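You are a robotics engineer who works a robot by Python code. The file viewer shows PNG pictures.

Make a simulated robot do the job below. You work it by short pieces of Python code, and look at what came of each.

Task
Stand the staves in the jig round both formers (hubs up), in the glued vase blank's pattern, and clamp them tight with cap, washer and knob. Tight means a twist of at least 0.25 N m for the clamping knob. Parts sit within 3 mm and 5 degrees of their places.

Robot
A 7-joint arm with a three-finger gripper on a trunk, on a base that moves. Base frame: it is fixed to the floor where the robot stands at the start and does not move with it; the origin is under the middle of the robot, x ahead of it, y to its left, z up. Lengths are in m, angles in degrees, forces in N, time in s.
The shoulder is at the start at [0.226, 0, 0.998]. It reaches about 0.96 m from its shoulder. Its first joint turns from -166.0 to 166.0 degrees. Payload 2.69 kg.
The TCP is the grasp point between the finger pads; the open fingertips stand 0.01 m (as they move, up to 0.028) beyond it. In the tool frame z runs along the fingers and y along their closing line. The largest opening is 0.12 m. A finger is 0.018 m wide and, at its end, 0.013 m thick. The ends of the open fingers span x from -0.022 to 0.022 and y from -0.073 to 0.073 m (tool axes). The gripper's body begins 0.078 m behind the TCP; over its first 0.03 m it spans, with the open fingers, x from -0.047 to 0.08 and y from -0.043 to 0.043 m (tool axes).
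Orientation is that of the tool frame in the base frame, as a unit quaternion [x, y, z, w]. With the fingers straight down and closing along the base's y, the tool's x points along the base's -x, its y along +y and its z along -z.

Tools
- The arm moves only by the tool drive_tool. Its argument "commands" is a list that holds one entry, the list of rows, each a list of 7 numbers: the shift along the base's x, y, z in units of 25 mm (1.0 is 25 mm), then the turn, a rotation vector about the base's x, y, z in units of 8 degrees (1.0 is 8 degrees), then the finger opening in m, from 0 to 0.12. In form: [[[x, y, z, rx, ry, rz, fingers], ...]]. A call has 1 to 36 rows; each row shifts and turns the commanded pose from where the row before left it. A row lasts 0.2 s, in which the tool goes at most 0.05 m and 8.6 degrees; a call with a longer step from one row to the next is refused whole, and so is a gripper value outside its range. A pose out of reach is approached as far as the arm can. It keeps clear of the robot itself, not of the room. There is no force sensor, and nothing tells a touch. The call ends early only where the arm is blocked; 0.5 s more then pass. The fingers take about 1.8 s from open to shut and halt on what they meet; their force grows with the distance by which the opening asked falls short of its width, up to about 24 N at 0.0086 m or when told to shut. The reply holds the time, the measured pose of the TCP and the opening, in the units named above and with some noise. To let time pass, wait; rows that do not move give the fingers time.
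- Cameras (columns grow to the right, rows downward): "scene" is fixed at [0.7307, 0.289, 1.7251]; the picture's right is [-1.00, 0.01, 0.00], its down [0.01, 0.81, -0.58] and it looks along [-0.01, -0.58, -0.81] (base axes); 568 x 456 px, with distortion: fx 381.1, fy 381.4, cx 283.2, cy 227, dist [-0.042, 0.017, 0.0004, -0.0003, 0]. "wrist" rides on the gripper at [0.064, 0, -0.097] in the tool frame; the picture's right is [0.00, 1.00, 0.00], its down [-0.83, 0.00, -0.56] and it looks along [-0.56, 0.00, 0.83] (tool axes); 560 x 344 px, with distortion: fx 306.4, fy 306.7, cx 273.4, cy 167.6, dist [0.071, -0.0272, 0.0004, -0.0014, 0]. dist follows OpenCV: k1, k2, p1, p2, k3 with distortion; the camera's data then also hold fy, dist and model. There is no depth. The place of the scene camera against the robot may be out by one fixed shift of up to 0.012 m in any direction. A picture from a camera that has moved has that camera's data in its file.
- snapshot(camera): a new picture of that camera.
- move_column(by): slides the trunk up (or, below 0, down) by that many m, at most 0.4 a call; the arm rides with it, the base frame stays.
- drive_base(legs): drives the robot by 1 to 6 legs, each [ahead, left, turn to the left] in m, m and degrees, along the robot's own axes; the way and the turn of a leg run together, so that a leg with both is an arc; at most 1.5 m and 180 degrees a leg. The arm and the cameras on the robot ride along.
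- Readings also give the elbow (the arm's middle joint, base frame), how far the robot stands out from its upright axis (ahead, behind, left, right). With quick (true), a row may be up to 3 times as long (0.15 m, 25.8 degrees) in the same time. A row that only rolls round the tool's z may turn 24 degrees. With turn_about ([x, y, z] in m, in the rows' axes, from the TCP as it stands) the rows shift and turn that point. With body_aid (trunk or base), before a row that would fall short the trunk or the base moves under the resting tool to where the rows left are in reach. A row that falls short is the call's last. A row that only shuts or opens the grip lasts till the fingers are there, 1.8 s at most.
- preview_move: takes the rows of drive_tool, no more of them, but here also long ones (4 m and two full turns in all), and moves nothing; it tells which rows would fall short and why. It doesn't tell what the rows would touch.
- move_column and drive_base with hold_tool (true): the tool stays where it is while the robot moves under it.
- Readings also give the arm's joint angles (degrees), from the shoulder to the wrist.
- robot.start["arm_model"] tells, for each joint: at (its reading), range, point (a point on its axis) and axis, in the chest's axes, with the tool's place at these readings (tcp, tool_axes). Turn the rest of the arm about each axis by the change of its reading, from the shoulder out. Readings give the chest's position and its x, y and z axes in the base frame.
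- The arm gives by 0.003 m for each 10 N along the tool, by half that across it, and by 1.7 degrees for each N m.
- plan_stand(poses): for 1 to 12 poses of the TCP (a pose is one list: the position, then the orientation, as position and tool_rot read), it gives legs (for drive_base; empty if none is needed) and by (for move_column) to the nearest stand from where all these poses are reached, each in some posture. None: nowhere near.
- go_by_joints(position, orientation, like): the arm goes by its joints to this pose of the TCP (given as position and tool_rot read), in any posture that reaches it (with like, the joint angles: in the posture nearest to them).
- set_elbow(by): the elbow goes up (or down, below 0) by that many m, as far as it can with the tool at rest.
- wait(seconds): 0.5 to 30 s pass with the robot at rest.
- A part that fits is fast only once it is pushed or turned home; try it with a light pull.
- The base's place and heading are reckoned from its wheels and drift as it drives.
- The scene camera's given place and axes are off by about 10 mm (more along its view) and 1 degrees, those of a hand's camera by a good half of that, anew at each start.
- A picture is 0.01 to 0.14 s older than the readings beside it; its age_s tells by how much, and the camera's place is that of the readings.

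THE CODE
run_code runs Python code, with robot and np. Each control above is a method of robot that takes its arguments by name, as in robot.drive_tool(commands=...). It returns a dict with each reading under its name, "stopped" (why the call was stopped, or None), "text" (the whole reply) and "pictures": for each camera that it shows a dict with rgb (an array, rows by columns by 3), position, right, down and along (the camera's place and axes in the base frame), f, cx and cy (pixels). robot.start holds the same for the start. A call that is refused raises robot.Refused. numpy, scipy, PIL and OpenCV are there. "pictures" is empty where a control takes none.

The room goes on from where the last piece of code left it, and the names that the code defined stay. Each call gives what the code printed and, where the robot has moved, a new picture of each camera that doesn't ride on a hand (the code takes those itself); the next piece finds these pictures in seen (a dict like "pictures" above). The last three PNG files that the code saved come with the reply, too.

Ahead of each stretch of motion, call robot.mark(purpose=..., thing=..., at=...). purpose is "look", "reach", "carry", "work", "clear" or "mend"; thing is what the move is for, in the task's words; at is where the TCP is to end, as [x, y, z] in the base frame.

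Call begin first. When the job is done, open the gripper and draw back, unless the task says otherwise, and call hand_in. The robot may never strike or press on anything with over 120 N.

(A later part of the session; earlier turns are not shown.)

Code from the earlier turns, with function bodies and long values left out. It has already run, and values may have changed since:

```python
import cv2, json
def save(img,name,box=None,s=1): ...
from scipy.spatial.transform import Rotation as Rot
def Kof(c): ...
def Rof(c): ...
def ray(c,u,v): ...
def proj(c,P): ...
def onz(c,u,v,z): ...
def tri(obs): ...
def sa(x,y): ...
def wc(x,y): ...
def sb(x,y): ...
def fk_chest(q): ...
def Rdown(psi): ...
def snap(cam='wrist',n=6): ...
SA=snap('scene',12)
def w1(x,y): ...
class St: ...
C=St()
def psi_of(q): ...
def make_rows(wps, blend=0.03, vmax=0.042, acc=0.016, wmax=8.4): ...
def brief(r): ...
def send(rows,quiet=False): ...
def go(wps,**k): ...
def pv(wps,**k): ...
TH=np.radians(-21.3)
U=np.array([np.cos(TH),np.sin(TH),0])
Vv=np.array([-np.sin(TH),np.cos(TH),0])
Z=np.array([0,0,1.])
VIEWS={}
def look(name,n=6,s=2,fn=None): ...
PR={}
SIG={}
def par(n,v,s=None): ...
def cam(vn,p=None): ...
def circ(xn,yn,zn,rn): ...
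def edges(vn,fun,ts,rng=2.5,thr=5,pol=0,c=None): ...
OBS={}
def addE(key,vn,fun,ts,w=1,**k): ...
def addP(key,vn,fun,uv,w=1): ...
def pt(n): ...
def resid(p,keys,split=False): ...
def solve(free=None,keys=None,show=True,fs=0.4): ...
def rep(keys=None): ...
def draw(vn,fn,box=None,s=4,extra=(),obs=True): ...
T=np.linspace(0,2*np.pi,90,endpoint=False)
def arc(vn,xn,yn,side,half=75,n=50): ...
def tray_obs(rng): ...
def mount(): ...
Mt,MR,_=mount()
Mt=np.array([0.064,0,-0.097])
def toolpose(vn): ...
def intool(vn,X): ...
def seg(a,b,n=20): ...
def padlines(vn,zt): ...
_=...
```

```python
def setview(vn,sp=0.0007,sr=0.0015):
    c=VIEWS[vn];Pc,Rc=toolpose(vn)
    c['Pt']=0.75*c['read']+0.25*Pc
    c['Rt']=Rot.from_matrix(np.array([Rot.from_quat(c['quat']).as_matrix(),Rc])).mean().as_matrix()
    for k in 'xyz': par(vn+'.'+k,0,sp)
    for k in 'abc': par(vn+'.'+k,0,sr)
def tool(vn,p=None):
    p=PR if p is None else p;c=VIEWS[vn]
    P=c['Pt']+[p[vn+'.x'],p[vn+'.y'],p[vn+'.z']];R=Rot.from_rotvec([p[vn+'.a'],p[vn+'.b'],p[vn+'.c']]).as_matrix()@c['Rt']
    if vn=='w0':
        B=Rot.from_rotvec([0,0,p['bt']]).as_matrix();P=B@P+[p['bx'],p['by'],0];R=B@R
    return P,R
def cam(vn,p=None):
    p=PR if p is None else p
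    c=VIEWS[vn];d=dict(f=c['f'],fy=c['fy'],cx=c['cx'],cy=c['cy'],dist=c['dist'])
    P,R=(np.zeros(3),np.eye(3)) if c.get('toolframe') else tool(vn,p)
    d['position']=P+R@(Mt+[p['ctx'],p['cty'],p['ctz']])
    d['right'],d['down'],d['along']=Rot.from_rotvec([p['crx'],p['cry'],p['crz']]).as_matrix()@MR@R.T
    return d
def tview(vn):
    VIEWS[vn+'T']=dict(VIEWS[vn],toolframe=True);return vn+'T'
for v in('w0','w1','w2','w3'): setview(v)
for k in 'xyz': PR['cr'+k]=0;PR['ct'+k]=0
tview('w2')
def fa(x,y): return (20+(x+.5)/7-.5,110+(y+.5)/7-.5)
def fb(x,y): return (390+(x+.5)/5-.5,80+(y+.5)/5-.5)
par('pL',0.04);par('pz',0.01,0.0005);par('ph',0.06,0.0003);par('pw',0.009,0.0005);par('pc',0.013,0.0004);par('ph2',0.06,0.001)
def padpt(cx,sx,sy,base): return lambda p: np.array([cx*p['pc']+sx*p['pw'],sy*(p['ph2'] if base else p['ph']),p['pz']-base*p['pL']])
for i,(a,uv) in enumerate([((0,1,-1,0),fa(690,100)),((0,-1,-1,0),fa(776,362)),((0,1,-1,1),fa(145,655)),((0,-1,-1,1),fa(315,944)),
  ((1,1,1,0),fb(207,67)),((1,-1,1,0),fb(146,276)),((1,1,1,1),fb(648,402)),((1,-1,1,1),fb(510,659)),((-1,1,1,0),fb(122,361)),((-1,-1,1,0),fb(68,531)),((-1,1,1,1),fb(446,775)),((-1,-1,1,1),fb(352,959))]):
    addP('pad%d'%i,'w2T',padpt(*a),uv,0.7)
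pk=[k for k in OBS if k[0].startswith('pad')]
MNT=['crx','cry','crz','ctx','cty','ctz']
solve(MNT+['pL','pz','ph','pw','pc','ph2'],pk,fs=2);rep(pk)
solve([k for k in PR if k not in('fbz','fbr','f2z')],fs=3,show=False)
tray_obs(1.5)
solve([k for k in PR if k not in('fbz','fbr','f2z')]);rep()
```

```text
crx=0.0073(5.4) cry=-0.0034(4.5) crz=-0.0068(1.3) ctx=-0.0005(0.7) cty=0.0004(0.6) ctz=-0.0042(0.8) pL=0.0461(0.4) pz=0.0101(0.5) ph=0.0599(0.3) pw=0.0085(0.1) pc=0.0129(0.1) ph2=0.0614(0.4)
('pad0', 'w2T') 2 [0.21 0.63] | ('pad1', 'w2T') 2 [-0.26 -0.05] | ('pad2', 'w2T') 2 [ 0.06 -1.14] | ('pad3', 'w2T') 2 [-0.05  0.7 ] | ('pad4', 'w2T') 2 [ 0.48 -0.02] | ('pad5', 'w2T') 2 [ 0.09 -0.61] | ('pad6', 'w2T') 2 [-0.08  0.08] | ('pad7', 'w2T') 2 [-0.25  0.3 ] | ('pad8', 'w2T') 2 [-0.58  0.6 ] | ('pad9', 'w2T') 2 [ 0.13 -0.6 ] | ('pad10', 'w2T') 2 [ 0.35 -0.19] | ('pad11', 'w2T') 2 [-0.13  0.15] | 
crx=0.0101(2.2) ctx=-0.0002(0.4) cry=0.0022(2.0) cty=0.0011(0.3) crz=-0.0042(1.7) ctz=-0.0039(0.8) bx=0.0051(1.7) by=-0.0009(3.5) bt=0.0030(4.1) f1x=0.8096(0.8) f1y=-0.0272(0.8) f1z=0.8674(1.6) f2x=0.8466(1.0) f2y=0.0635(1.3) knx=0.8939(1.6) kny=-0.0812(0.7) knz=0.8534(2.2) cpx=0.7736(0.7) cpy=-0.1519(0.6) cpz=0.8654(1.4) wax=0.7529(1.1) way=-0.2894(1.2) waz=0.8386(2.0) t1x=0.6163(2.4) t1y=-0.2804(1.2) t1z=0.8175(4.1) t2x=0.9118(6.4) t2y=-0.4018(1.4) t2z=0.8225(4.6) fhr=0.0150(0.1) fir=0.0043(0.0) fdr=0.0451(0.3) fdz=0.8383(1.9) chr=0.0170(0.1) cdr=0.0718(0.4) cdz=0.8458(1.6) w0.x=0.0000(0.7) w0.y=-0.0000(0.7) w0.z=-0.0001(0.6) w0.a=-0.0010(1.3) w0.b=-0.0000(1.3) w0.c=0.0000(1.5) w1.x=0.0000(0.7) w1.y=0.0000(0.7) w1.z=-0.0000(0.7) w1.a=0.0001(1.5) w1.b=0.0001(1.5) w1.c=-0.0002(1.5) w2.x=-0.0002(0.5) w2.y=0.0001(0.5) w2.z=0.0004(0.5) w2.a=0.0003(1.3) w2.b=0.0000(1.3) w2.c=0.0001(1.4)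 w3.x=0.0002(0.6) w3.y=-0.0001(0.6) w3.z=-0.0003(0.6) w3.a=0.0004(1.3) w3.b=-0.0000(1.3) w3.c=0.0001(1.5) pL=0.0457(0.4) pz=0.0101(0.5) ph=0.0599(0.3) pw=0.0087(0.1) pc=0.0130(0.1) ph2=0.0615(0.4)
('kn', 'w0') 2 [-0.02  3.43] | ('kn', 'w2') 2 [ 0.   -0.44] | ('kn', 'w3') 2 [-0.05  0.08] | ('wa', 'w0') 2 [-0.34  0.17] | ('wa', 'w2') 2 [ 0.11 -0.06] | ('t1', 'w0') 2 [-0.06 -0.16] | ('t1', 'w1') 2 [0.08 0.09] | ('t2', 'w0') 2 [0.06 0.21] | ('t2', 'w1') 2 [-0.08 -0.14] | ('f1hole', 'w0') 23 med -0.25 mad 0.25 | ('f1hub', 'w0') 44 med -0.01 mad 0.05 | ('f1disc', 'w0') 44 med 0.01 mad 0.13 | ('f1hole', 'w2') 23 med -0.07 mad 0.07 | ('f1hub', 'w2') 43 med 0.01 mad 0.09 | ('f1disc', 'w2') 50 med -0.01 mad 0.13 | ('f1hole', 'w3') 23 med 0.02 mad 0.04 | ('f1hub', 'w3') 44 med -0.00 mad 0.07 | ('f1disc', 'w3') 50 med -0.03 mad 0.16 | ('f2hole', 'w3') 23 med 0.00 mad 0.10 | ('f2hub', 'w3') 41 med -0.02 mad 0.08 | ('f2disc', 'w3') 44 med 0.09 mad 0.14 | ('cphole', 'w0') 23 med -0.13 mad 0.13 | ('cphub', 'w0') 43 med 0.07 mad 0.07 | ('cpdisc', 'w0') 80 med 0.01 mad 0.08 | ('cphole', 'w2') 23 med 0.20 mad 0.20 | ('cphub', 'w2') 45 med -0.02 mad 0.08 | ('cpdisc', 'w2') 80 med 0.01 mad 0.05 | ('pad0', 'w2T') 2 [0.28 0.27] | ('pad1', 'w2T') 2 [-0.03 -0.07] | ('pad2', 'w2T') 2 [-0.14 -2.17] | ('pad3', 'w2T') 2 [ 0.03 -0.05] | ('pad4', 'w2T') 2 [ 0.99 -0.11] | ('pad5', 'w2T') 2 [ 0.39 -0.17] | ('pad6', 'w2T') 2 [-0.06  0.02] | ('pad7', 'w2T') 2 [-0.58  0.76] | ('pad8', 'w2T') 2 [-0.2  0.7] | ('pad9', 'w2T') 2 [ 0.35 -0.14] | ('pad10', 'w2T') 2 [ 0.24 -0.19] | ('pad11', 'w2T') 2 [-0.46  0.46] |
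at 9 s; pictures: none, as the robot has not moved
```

```python
VIEWS['s0']=dict(SA,scene=True)
for k in 'xyz': par('s.'+k,0,0.012)
for k in 'abc': par('s.'+k,0,0.015)
_camw=cam
def cam(vn,p=None):
    p=PR if p is None else p;c=VIEWS[vn]
    if not c.get('scene'): return _camw(vn,p)
    d=dict(f=c['f'],fy=c['fy'],cx=c['cx'],cy=c['cy'],dist=c['dist'])
    d['position']=SA['position']+[p['s.x'],p['s.y'],p['s.z']]
    d['right'],d['down'],d['along']=Rot.from_rotvec([p['s.a'],p['s.b'],p['s.c']]).as_matrix()@Rot.from_matrix(Rof(SA)).as_matrix()
    return d
_mount=None
addP('f1','s0',pt('f1'),sa(543,613));addP('f2','s0',lambda p:np.array([p['f2x'],p['f2y'],p['f1z']]),sa(469,772));addP('cp','s0',pt('cp'),sa(609,422));addP('kn','s0',pt('kn'),sa(409,537));addP('wa','s0',pt('wa'),sa(645,263));addP('t1','s0',pt('t1'),sa(838,283))
OBS.pop(('kn','w0'))
par('jx',0.583);par('jy',-0.672);par('jz',0.825);par('rodz',0.965);par('ringz',0.84);par('ringR',0.076);par('plR',0.088)
addP('rodtop','s0',lambda p:np.array([p['jx'],p['jy'],p['rodz']]),(285+498.5/12-.5,105+178.5/12-.5))
addP('rodtop','w1',lambda p:np.array([p['jx'],p['jy'],p['rodz']]),w1(178,945))
addP('rodbase','w1',lambda p:np.array([p['jx'],p['jy'],p['jz']]),w1(503,495))
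addP('rodbase','s0',lambda p:np.array([p['jx'],p['jy'],p['jz']]),(285+452.5/12-.5,105+605.5/12-.5),0.4)
FIX={'fbz','fbr','f2z','ringz','ringR','plR'}
solve([k for k in PR if k not in FIX],fs=2,show=False)
print({k:round(PR[k],4) for k in PR if k[:2] in('s.','jx','jy','jz','ro','f1','t1')});rep([k for k in OBS if OBS[k][0]=='p' and 'pad' not in k[0]])
ex=[circ('jx','jy','ringz','ringR')(PR,T),circ('jx','jy','jz','plR')(PR,T)]
draw('w1','a.png',(65,55,230,225),6,ex);draw('s0','b.png',(285,105,360,185),12,ex)
```

```text
{'f1x': np.float64(0.8098), 'f1y': np.float64(-0.0272), 'f1z': np.float64(0.867), 't1x': np.float64(0.6148), 't1y': np.float64(-0.2811), 't1z': np.float64(0.8207), 's.x': np.float64(-0.0009), 's.y': np.float64(0.0087), 's.z': np.float64(0.0077), 's.a': np.float64(-0.0059), 's.b': np.float64(-0.0041), 's.c': np.float64(0.0016), 'jx': np.float64(0.5787), 'jy': np.float64(-0.6659), 'jz': np.float64(0.8272), 'rodz': np.float64(0.976)}
('kn', 'w2') 2 [-0.13 -0.36] | ('kn', 'w3') 2 [-0.1   0.23] | ('wa', 'w0') 2 [-0.21  0.17] | ('wa', 'w2') 2 [ 0.13 -0.12] | ('t1', 'w0') 2 [-0.38  0.08] | ('t1', 'w1') 2 [ 0.12 -0.  ] | ('t2', 'w0') 2 [0.02 0.06] | ('t2', 'w1') 2 [-0.03 -0.05] | ('f1', 's0') 2 [-0.03 -0.14] | ('f2', 's0') 2 [-0.11  0.08] | ('cp', 's0') 2 [ 0.02 -0.09] | ('kn', 's0') 2 [0.23 0.02] | ('wa', 's0') 2 [-0.17 -0.07] | ('t1', 's0') 2 [0.15 0.49] | ('rodtop', 's0') 2 [-0.04 -0.2 ] | ('rodtop', 'w1') 2 [0.17 0.05] | ('rodbase', 'w1') 2 [-0.19 -0.17] | ('rodbase', 's0') 2 [-0.11 -0.16] |
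at 9 s; pictures: a.png, b.png
```

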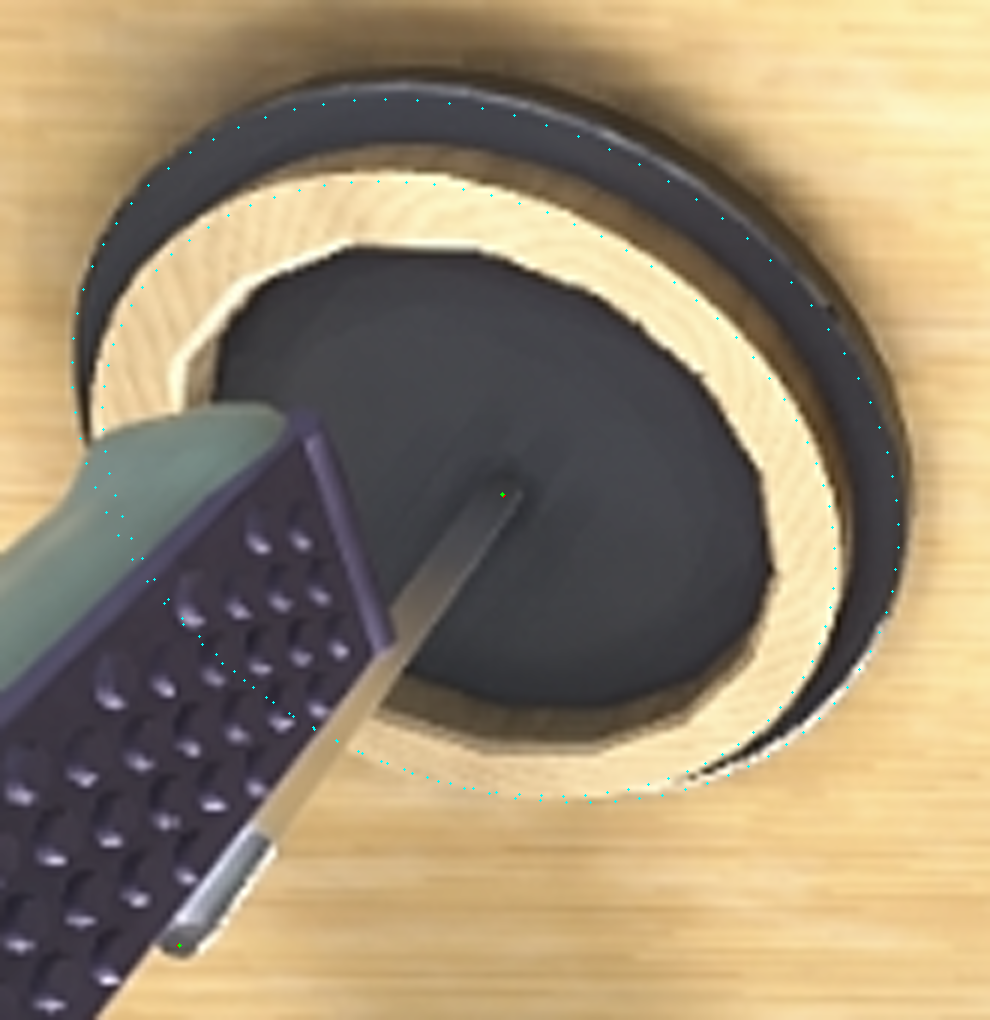

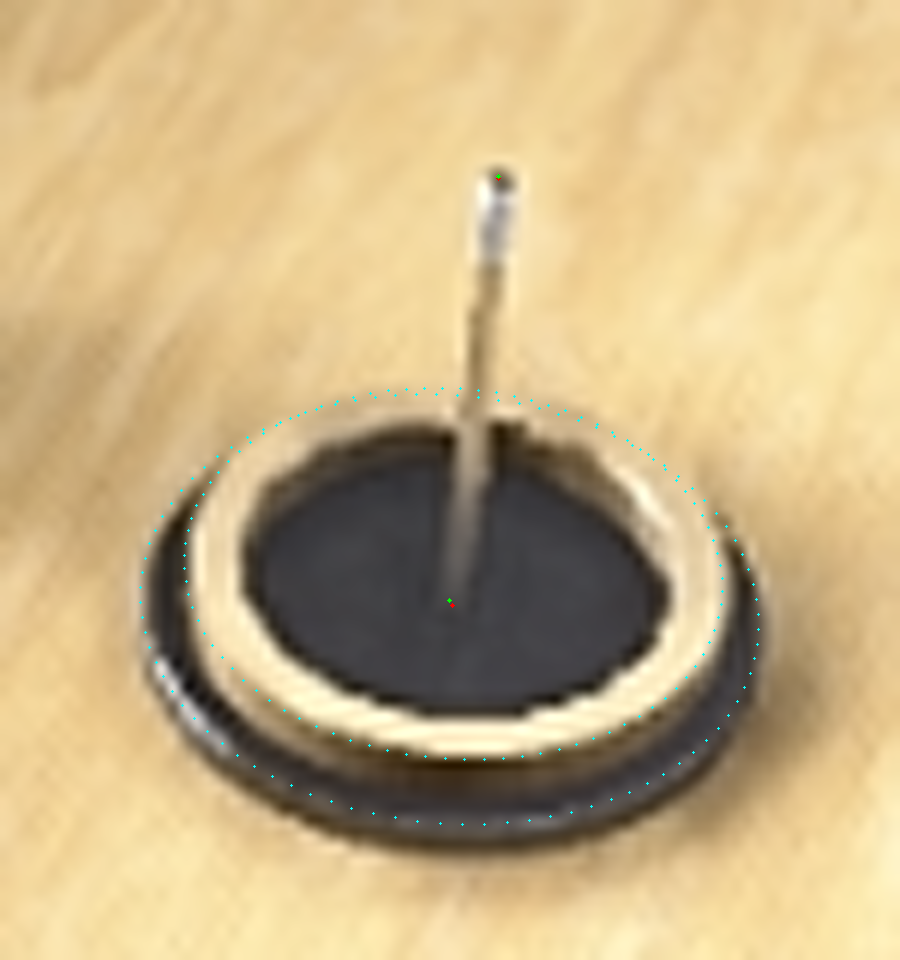

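```python
def look(name,n=6,s=2,fn=None):
    c=snap('wrist',n);c['P']=C.P.copy();c['psi']=C.psi;c['g']=C.last['gripper_width'];c['read']=np.array(C.last['position']);c['quat']=np.array(C.last['tool_rot']);c['q']=C.last['joint angles']
    VIEWS[name]=c;setview(name);tview(name)
    if fn: save(c['rgb'],fn,None,s)
    return c
def hold(n=1,g=None): return [[0,0,0,0,0,0,C.g if g is None else g]]*n
robot.mark(purpose='reach',thing='first former',at=[0.8095,-0.0273,0.878])
go([([0.8095,-0.0273,0.905],52,0.07,0.012),([0.8095,-0.0273,0.878],52,0.046,0.012)])
c=look('w4',fn='a.png')
def tray_obs1(vn,fs,rng):
    for f in fs:
        x,y=f+'x',f+'y'
        addE(f+'hole',vn,circ(x,y,'f1z','fir'),T[::4],rng=min(rng,2.5))
        addE(f+'hub',vn,circ(x,y,'f1z','fhr'),T[::2],rng=rng,thr=4,w=0.7)
        addE(f+'disc',vn,circ(x,y,'fdz','fdr'),arc(vn,x,y,'far'),rng=rng,thr=10)
def vp(vn): return [vn+'.'+k for k in 'xyzabc']
for rng in(4,2,1.5):
    tray_obs1('w4',['f1','f2'],rng);solve(vp('w4'),[k for k in OBS if k[1]=='w4'],show=rng<2,fs=rng/3)
P,R=tool('w4');print('hub top in tool',R.T@(pt('f1')(PR)-P))
draw('w4','b.png',(130,40,430,330),4,padlines('w4',0.026))
```

```text
6 rows t 10.4 P [0.8098, -0.0259, 0.8775] psi 52.0 w 0.0460 q [-99.7, 99.7, 77.0, 121.6, 74.7, 95.9, 83.1] chest z 0.9986 stopped None err mm [ 0.3  1.4 -0.5]
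w4.x=-0.0007(0.1) w4.y=-0.0009(0.1) w4.z=-0.0001(0.2) w4.a=0.0001(1.2) w4.b=0.0003(1.1) w4.c=0.0008(0.7)
hub top in tool [-0.0004 -0.0007  0.0102]
at 10 s; pictures: scene, a.png, b.png
```

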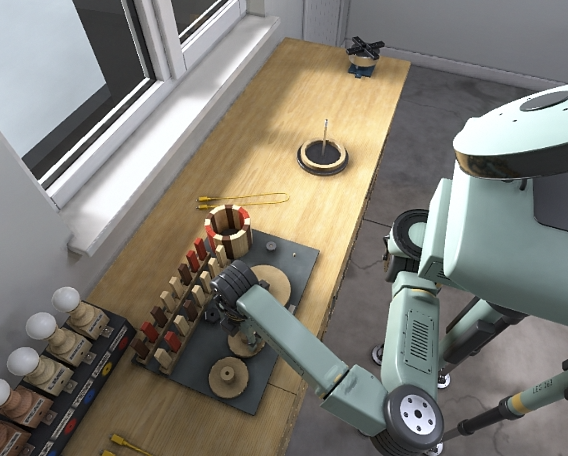

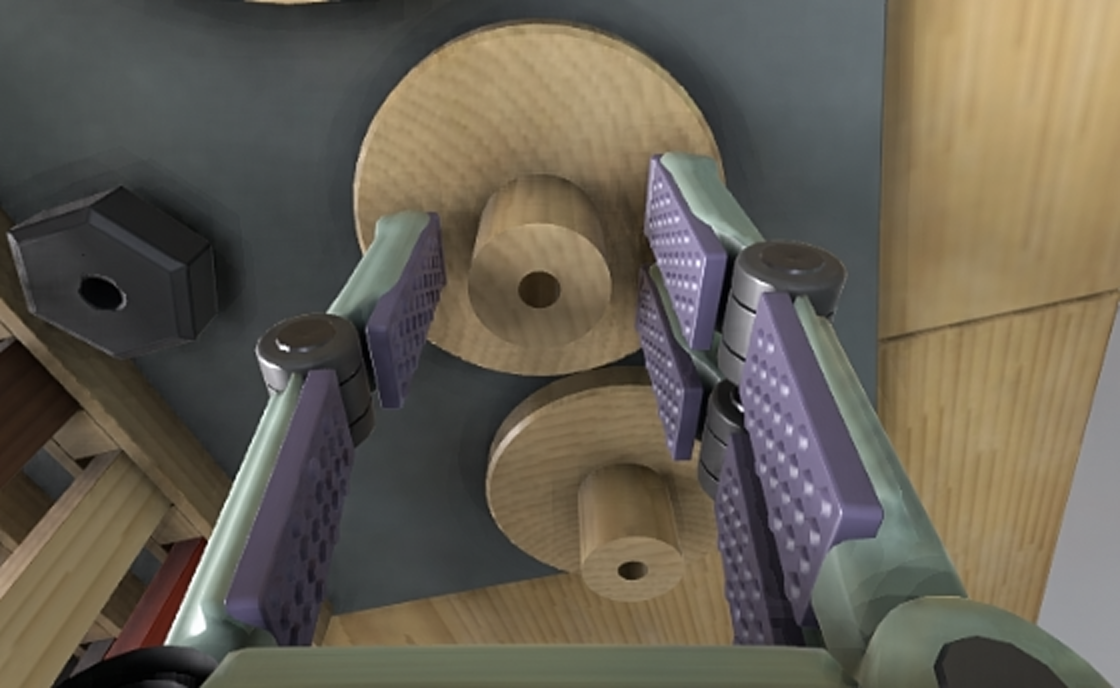

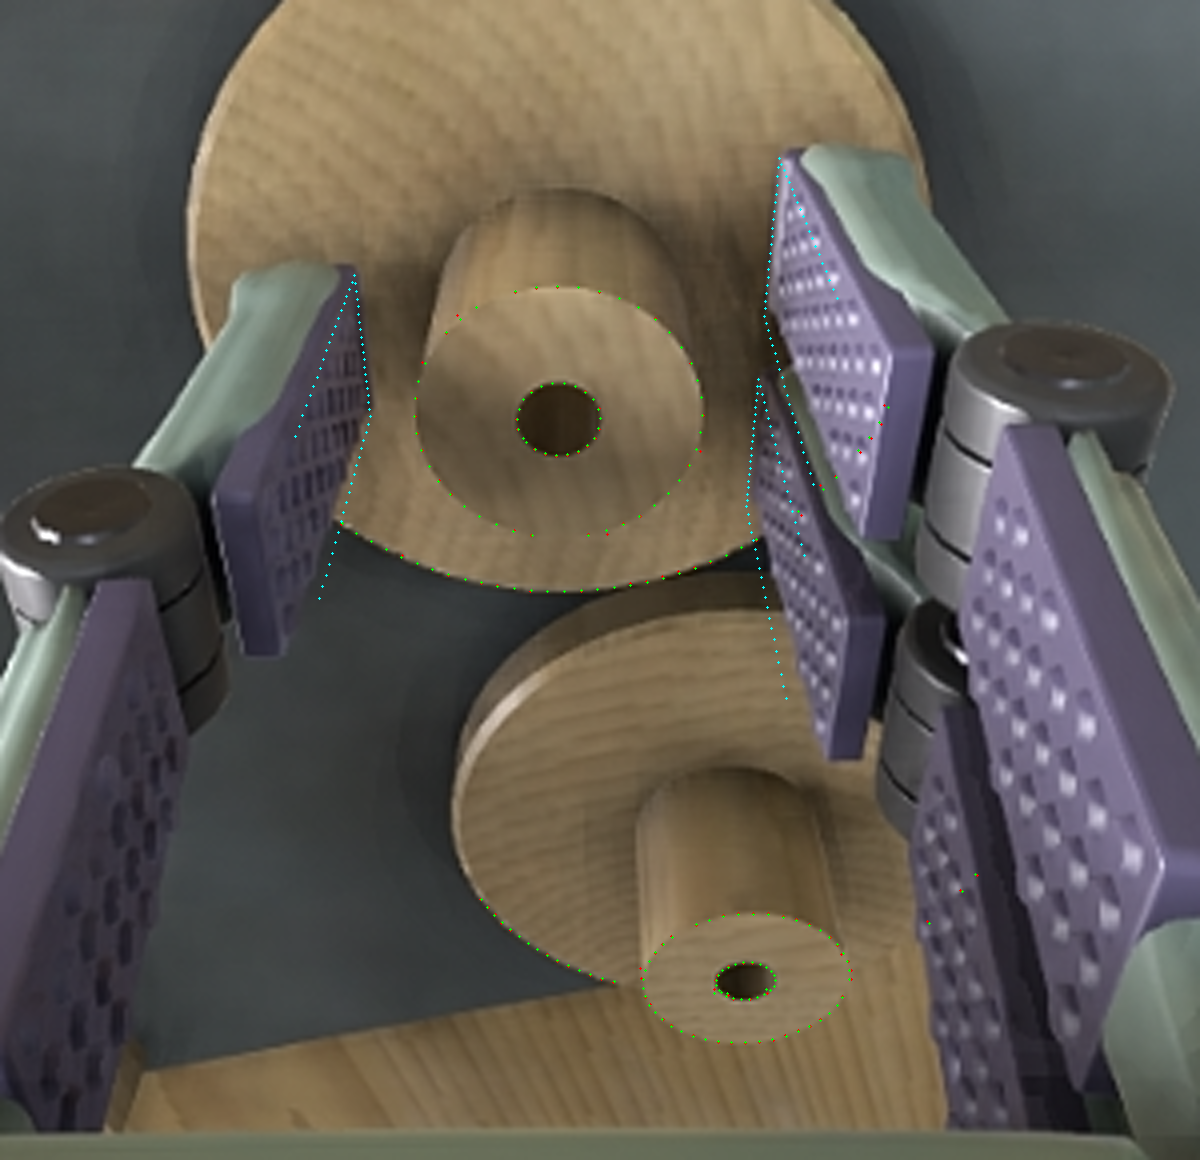

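```python
send(hold(1,0.018))
c=look('w5',fn='a.png')
robot.mark(purpose='carry',thing='first former',at=[0.579,-0.666,0.90])
go([(C.P+[0,0,0.05],None,None,0.02)])
c=look('w6',fn='b.png')
```

```text
1 rows t 11.1 P [0.8098, -0.026, 0.8776] psi 52.0 w 0.0291 q [-99.7, 99.7, 77.0, 121.7, 74.7, 95.9, 83.0] chest z 0.9986 stopped None err mm [ 0.3  1.3 -0.4]
4 rows t 12.3 P [0.811, -0.0273, 0.928] psi 52.0 w 0.0291 q [-99.0, 103.1, 71.4, 118.3, 69.2, 99.7, 83.7] chest z 0.9986 stopped None err mm [1.5 0.  0. ]
at 12 s; pictures: scene, a.png, b.png
```

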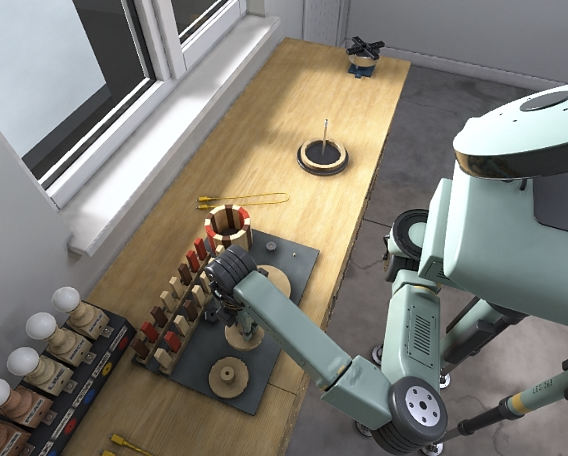

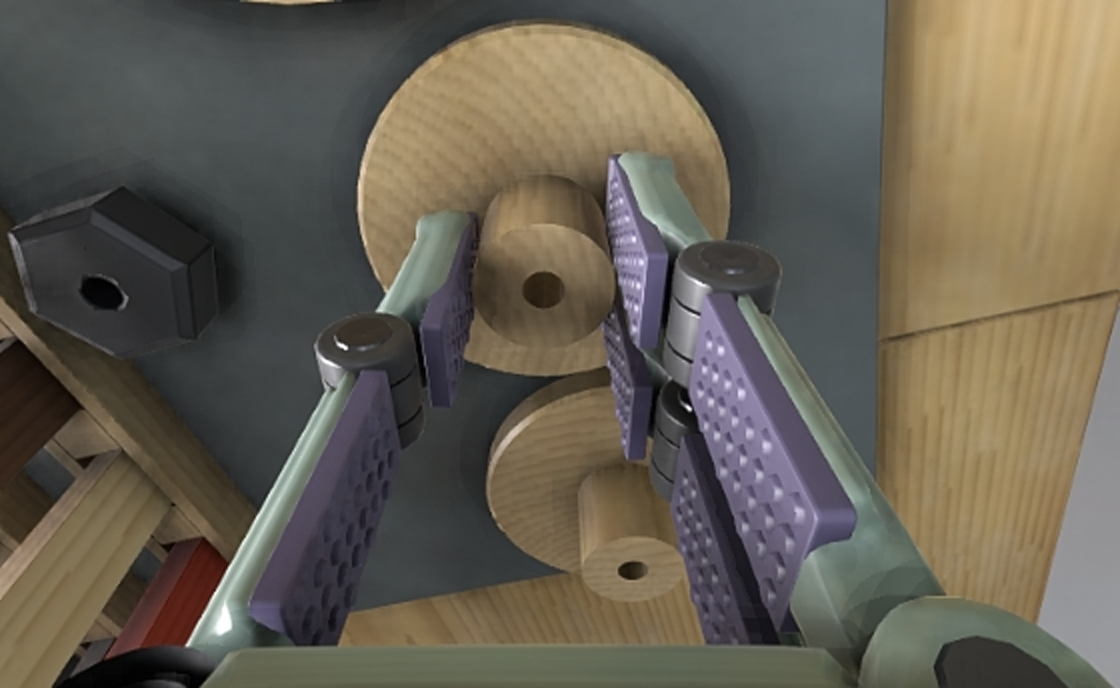

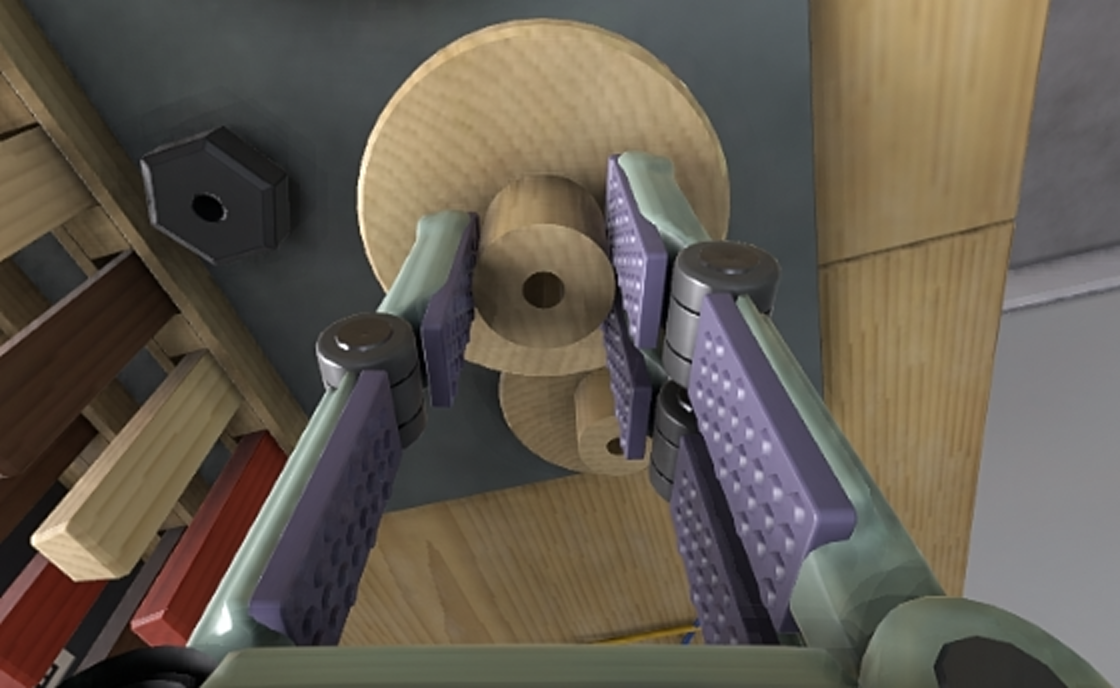

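```python
# held round part in the tool frame: top centre (hx,hy,hz), tilt (ha,hb)
def hcirc(dz,r):
    def f(p,t):
        d=dz(p) if callable(dz) else dz; rr=p[r] if isinstance(r,str) else r
        X=np.c_[rr*np.cos(t),rr*np.sin(t),np.full(len(t),d)]
        return X@Rot.from_rotvec([p['ha'],p['hb'],0]).as_matrix().T+[p['hx'],p['hy'],p['hz']]
    return f
HP=['hx','hy','hz','ha','hb']
def held_former(vn,init=(0,0,0.0102),show=True):
    v=vn+'T'
    for k,x in zip(HP,list(init)+[0,0]): par(k,x)
    SIG['ha']=(0,0.03);SIG['hb']=(0,0.03)
    dz=PR['f1z']-PR['fdz']
    for rng in (3,1.5,1.2):
        addE('Hhole',v,hcirc(0,'fir'),T[::3],rng=min(rng,2.5))
        addE('Hhub',v,hcirc(0,'fhr'),np.radians(np.r_[-60:61:4,130:231:4]),rng=rng,thr=4)
        addE('Hdisc',v,hcirc(dz,'fdr'),np.radians(np.r_[160:201:3]),rng=rng,thr=8)
        addE('Hdisc2',v,hcirc(dz,'fdr'),np.radians(np.r_[-75:-45:3,40:60:3]),rng=rng,thr=8)
        ks=[k for k in OBS if k[1]==v and k[0][0]=='H'];solve(HP,ks,show=show and rng<1.3,fs=rng/3)
    if show: rep(ks)
    return ks
ks=held_former('w6');draw('w6T','b.png',(160,0,390,210),5)
for k in ks: OBS.pop(k)
ks=held_former('w5')
for k in ks: OBS.pop(k)
for rng in(4,2,1.5):
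    for vn,f in(('w3','f2'),('w4','f2'),('w2','f1')): addE(f+'bot',vn,circ(f+'x',f+'y','fbz','fbr'),arc(vn,f+'x',f+'y','near',40),rng=rng,thr=3)
    PR['fbr']=0.045;solve(['fbz'],[k for k in OBS if k[0].endswith('bot')],fs=rng/3)
draw('w4','c.png',(230,160,380,310),6)
J=np.array([PR['jx'],PR['jy'],0])
P1=J+0.15*Vv-0.055*U+1.045*Z
go([([0.77,-0.12,0.99],40,None),(P1,-21.3,None)])
c=look('w7',fn='a.png')
```

```text
hx=-0.0005(0.1) hy=0.0002(0.0) hz=0.0102(0.1) ha=0.0015(2.4) hb=-0.0005(1.7)
('Hhole', 'w6T') 30 med -0.17 mad 0.17 | ('Hhub', 'w6T') 54 med 0.08 mad 0.08 | ('Hdisc', 'w6T') 14 med -0.18 mad 0.18 | ('Hdisc2', 'w6T') 17 med -0.02 mad 0.07 | 
hx=-0.0004(0.1) hy=0.0002(0.0) hz=0.0102(0.1) ha=0.0001(2.3) hb=-0.0001(1.6)
('Hhole', 'w5T') 30 med -0.17 mad 0.17 | ('Hhub', 'w5T') 48 med 0.08 mad 0.08 | ('Hdisc', 'w5T') 14 med -0.06 mad 0.19 | ('Hdisc2', 'w5T') 17 med -0.05 mad 0.05 | 
fbz=0.8273(0.1)
fbz=0.8273(0.1)
fbz=0.8273(0.1)
16 rows t 15.9 P [0.5798, -0.5073, 1.045] psi -21.3 w 0.0291 q [-16.2, 117.9, 65.2, 106.4, 55.3, 102.8, 79.7] chest z 0.9982 stopped None err mm [-2.1 -1.2  0. ]
at 16 s; pictures: scene, b.png, c.png, a.png
```

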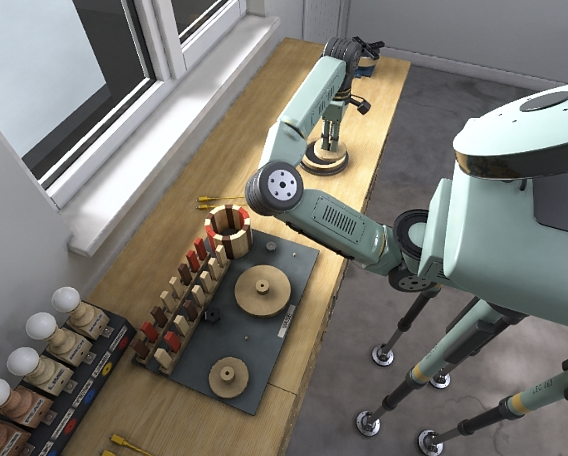

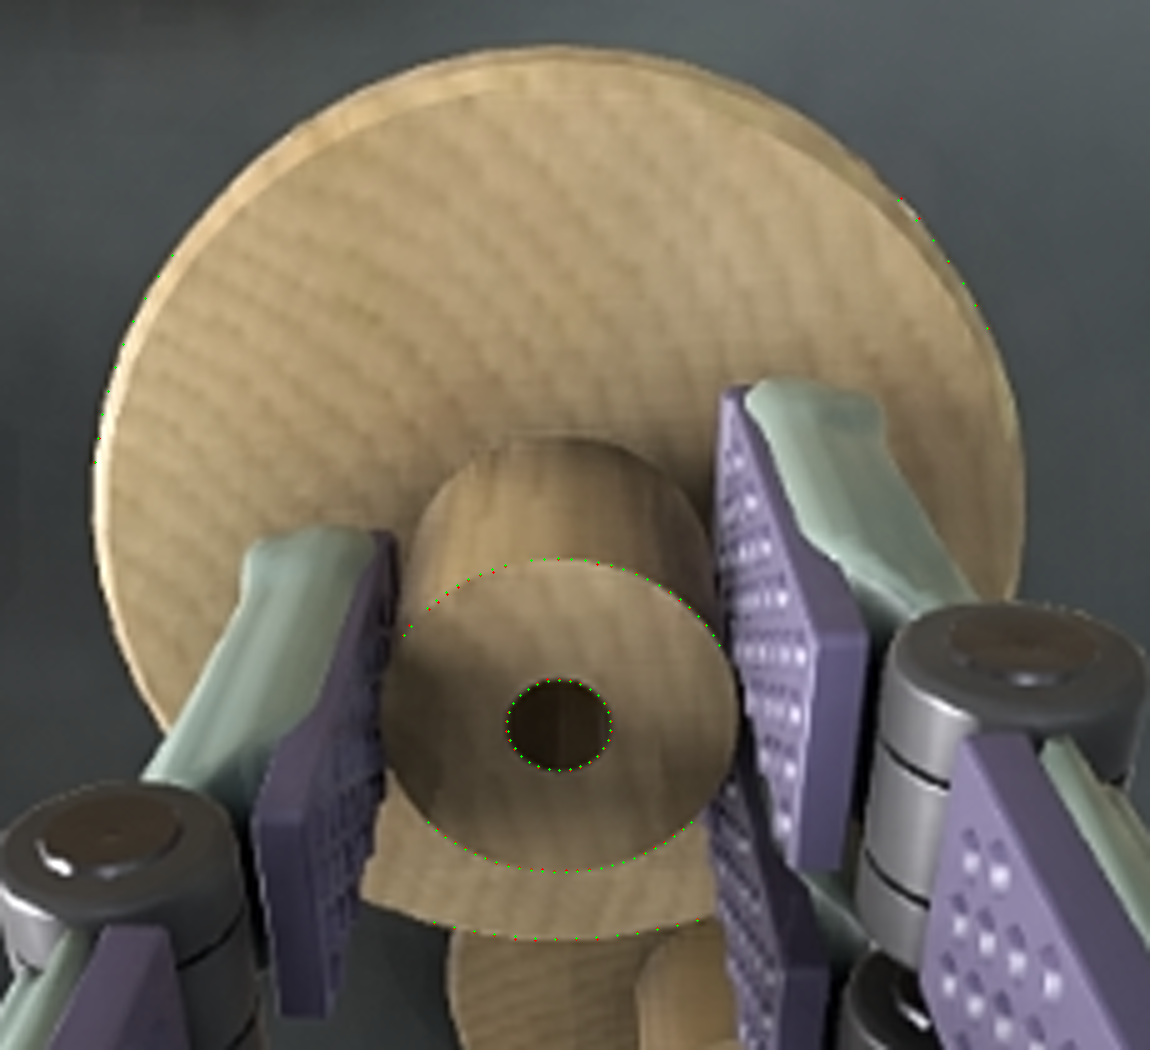

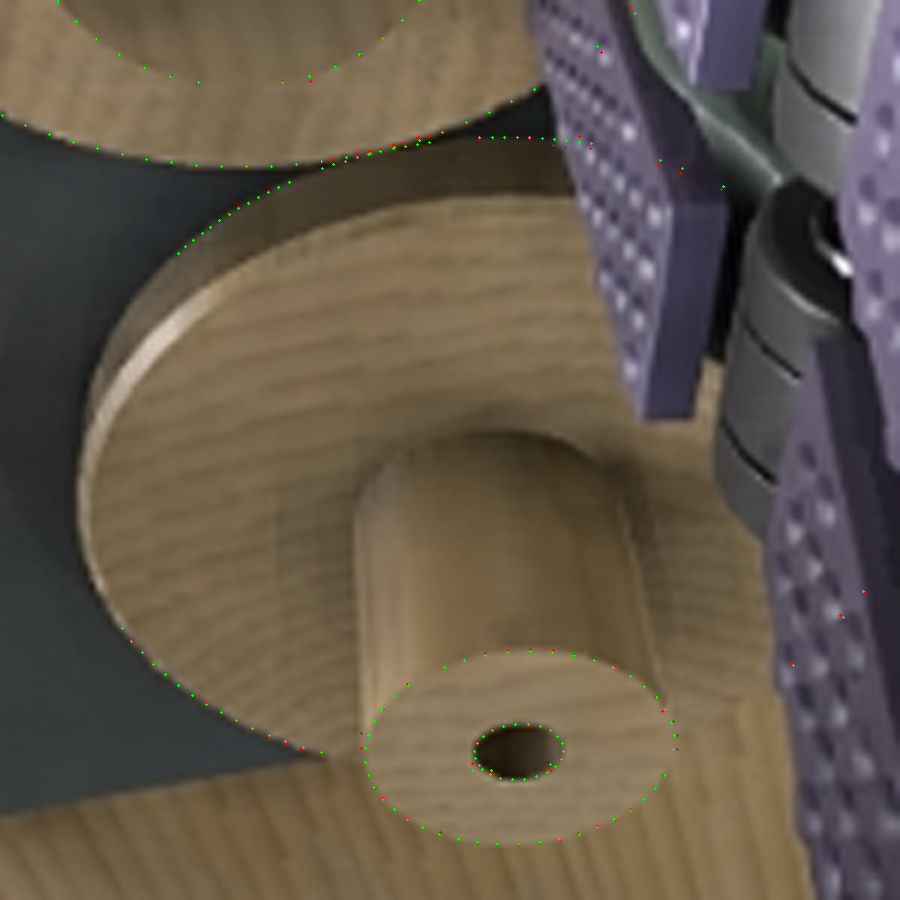

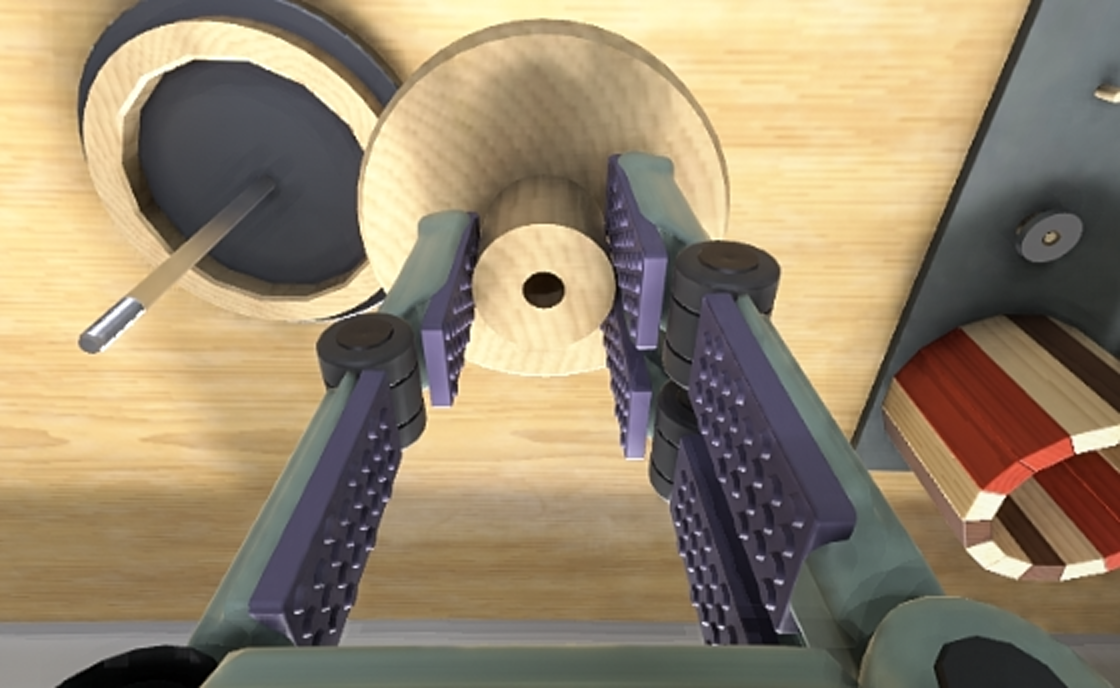

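```python
save(VIEWS['w7']['rgb'],'a.png',(30,0,205,185),6)
save(VIEWS['w7']['rgb'],'b.png',(32,135,87,185),18)
save(VIEWS['w7']['rgb'],'c.png',(430,80,560,300),5)
```

```text
at 16 s; pictures: a.png, b.png, c.png
```

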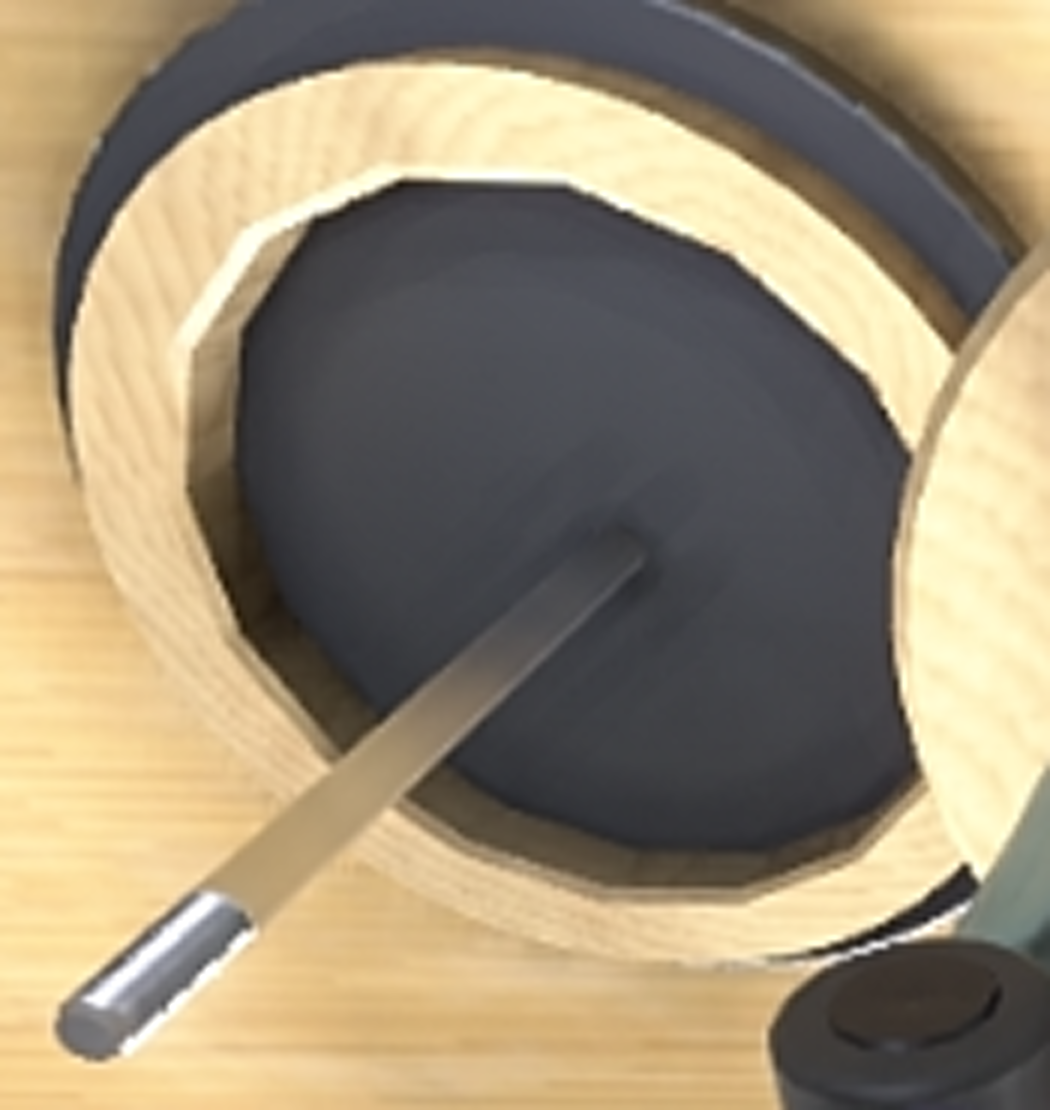

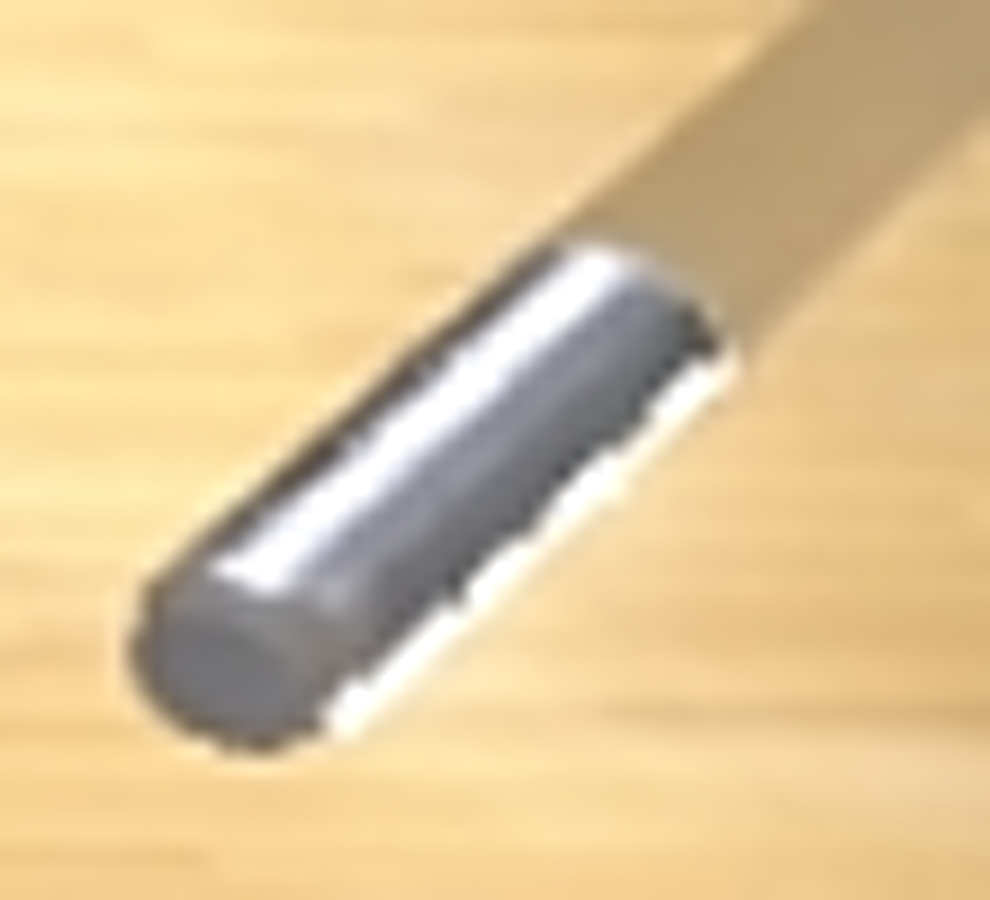

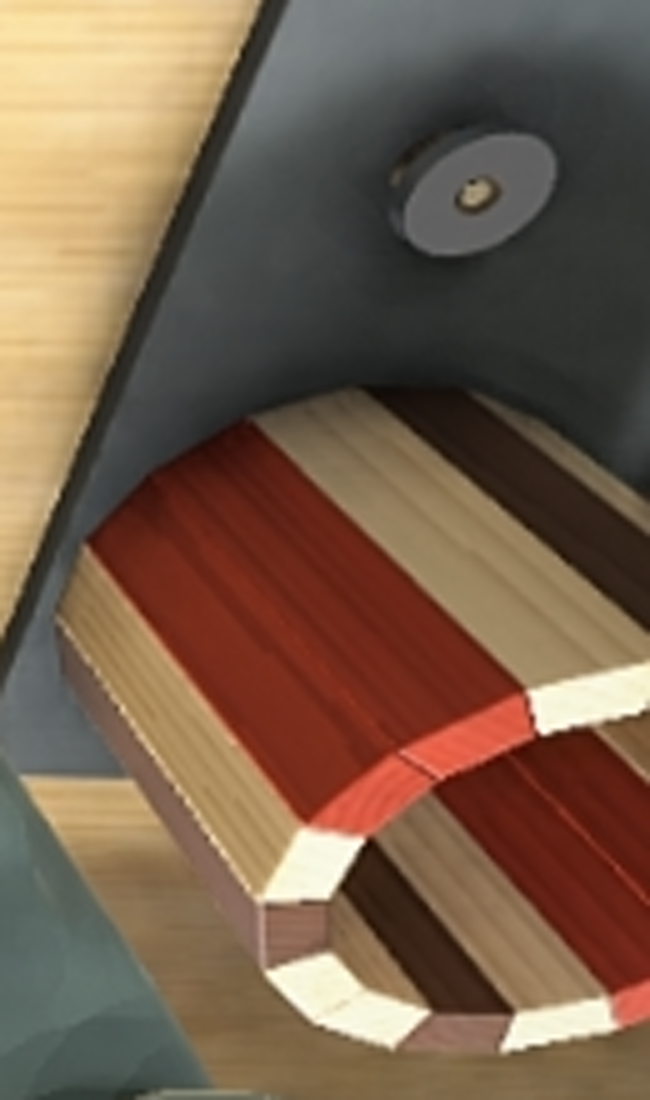

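```python
def poly(an,zn,xn='jx',yn='jy',phn='rph'):
    def f(p,t):
        k=np.round(t);a=p[phn]+k*np.pi/8;s=(t-k)*2*np.tan(np.pi/16)*p[an]
        return np.c_[p[xn]+p[an]*np.cos(a)-s*np.sin(a),p[yn]+p[an]*np.sin(a)+s*np.cos(a),np.full(len(t),p[zn])]
    return f
TP=(np.arange(16)[:,None]+np.linspace(-.36,.36,7)[None]).ravel()
def rodside(vn,sg):
    def f(p,t):
        c=VIEWS[vn]['cpos'];d=np.array([p['jx']-c[0],p['jy']-c[1]]);d/=np.linalg.norm(d)
        return np.c_[np.full(len(t),p['jx']-sg*d[1]*p['rodr']),np.full(len(t),p['jy']+sg*d[0]*p['rodr']),p['jz']+t]
    return f
def w7(x,y): return (30+(x+.5)/6-.5,(y+.5)/6-.5)
par('rph',TH);par('ra',0.0595);par('rz',0.841);par('rodr',0.004,0.0002);PR['ringR']=0.077;PR['ringz']=0.842
addP('rodtop','w7',lambda p:np.array([p['jx'],p['jy'],p['rodz']]),(32+226.5/18-.5,135+672.5/18-.5))
addP('rodbase','w7',lambda p:np.array([p['jx'],p['jy'],p['jz']]),w7(622,550),0.5)
addP('wa','w7',pt('wa'),(430+477.5/5-.5,80+193.5/5-.5))
FIX={'fbz','fbr','f2z','plR','rph','ra','rz','ringz','ringR','rodr'}
for k in list(OBS):
    if k[0].endswith('bot'): OBS.pop(k)
solve([k for k in PR if k not in FIX and k not in HP],fs=1,show=False)
print({k:round(float(PR[k]),4) for k in PR if k[:2] in('w7','jx','jy','jz','ro','f1','t1')})
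ex=[circ('jx','jy','ringz','ringR')(PR,T),poly('ra','rz')(PR,TP),poly('ra','jz')(PR,TP)]
draw('w7','a.png',(30,0,205,185),6,ex)
```

```text
{'f1x': 0.8101, 'f1y': -0.0268, 'f1z': 0.8668, 't1x': 0.6145, 't1y': -0.281, 't1z': 0.8208, 'jx': 0.5756, 'jy': -0.6611, 'jz': 0.8346, 'rodz': 0.9808, 'w7.x': 0.0006, 'w7.y': -0.0001, 'w7.z': -0.0001, 'w7.a': -0.0004, 'w7.b': 0.0, 'w7.c': 0.0002, 'rodr': 0.004}
at 16 s; pictures: a.png
```

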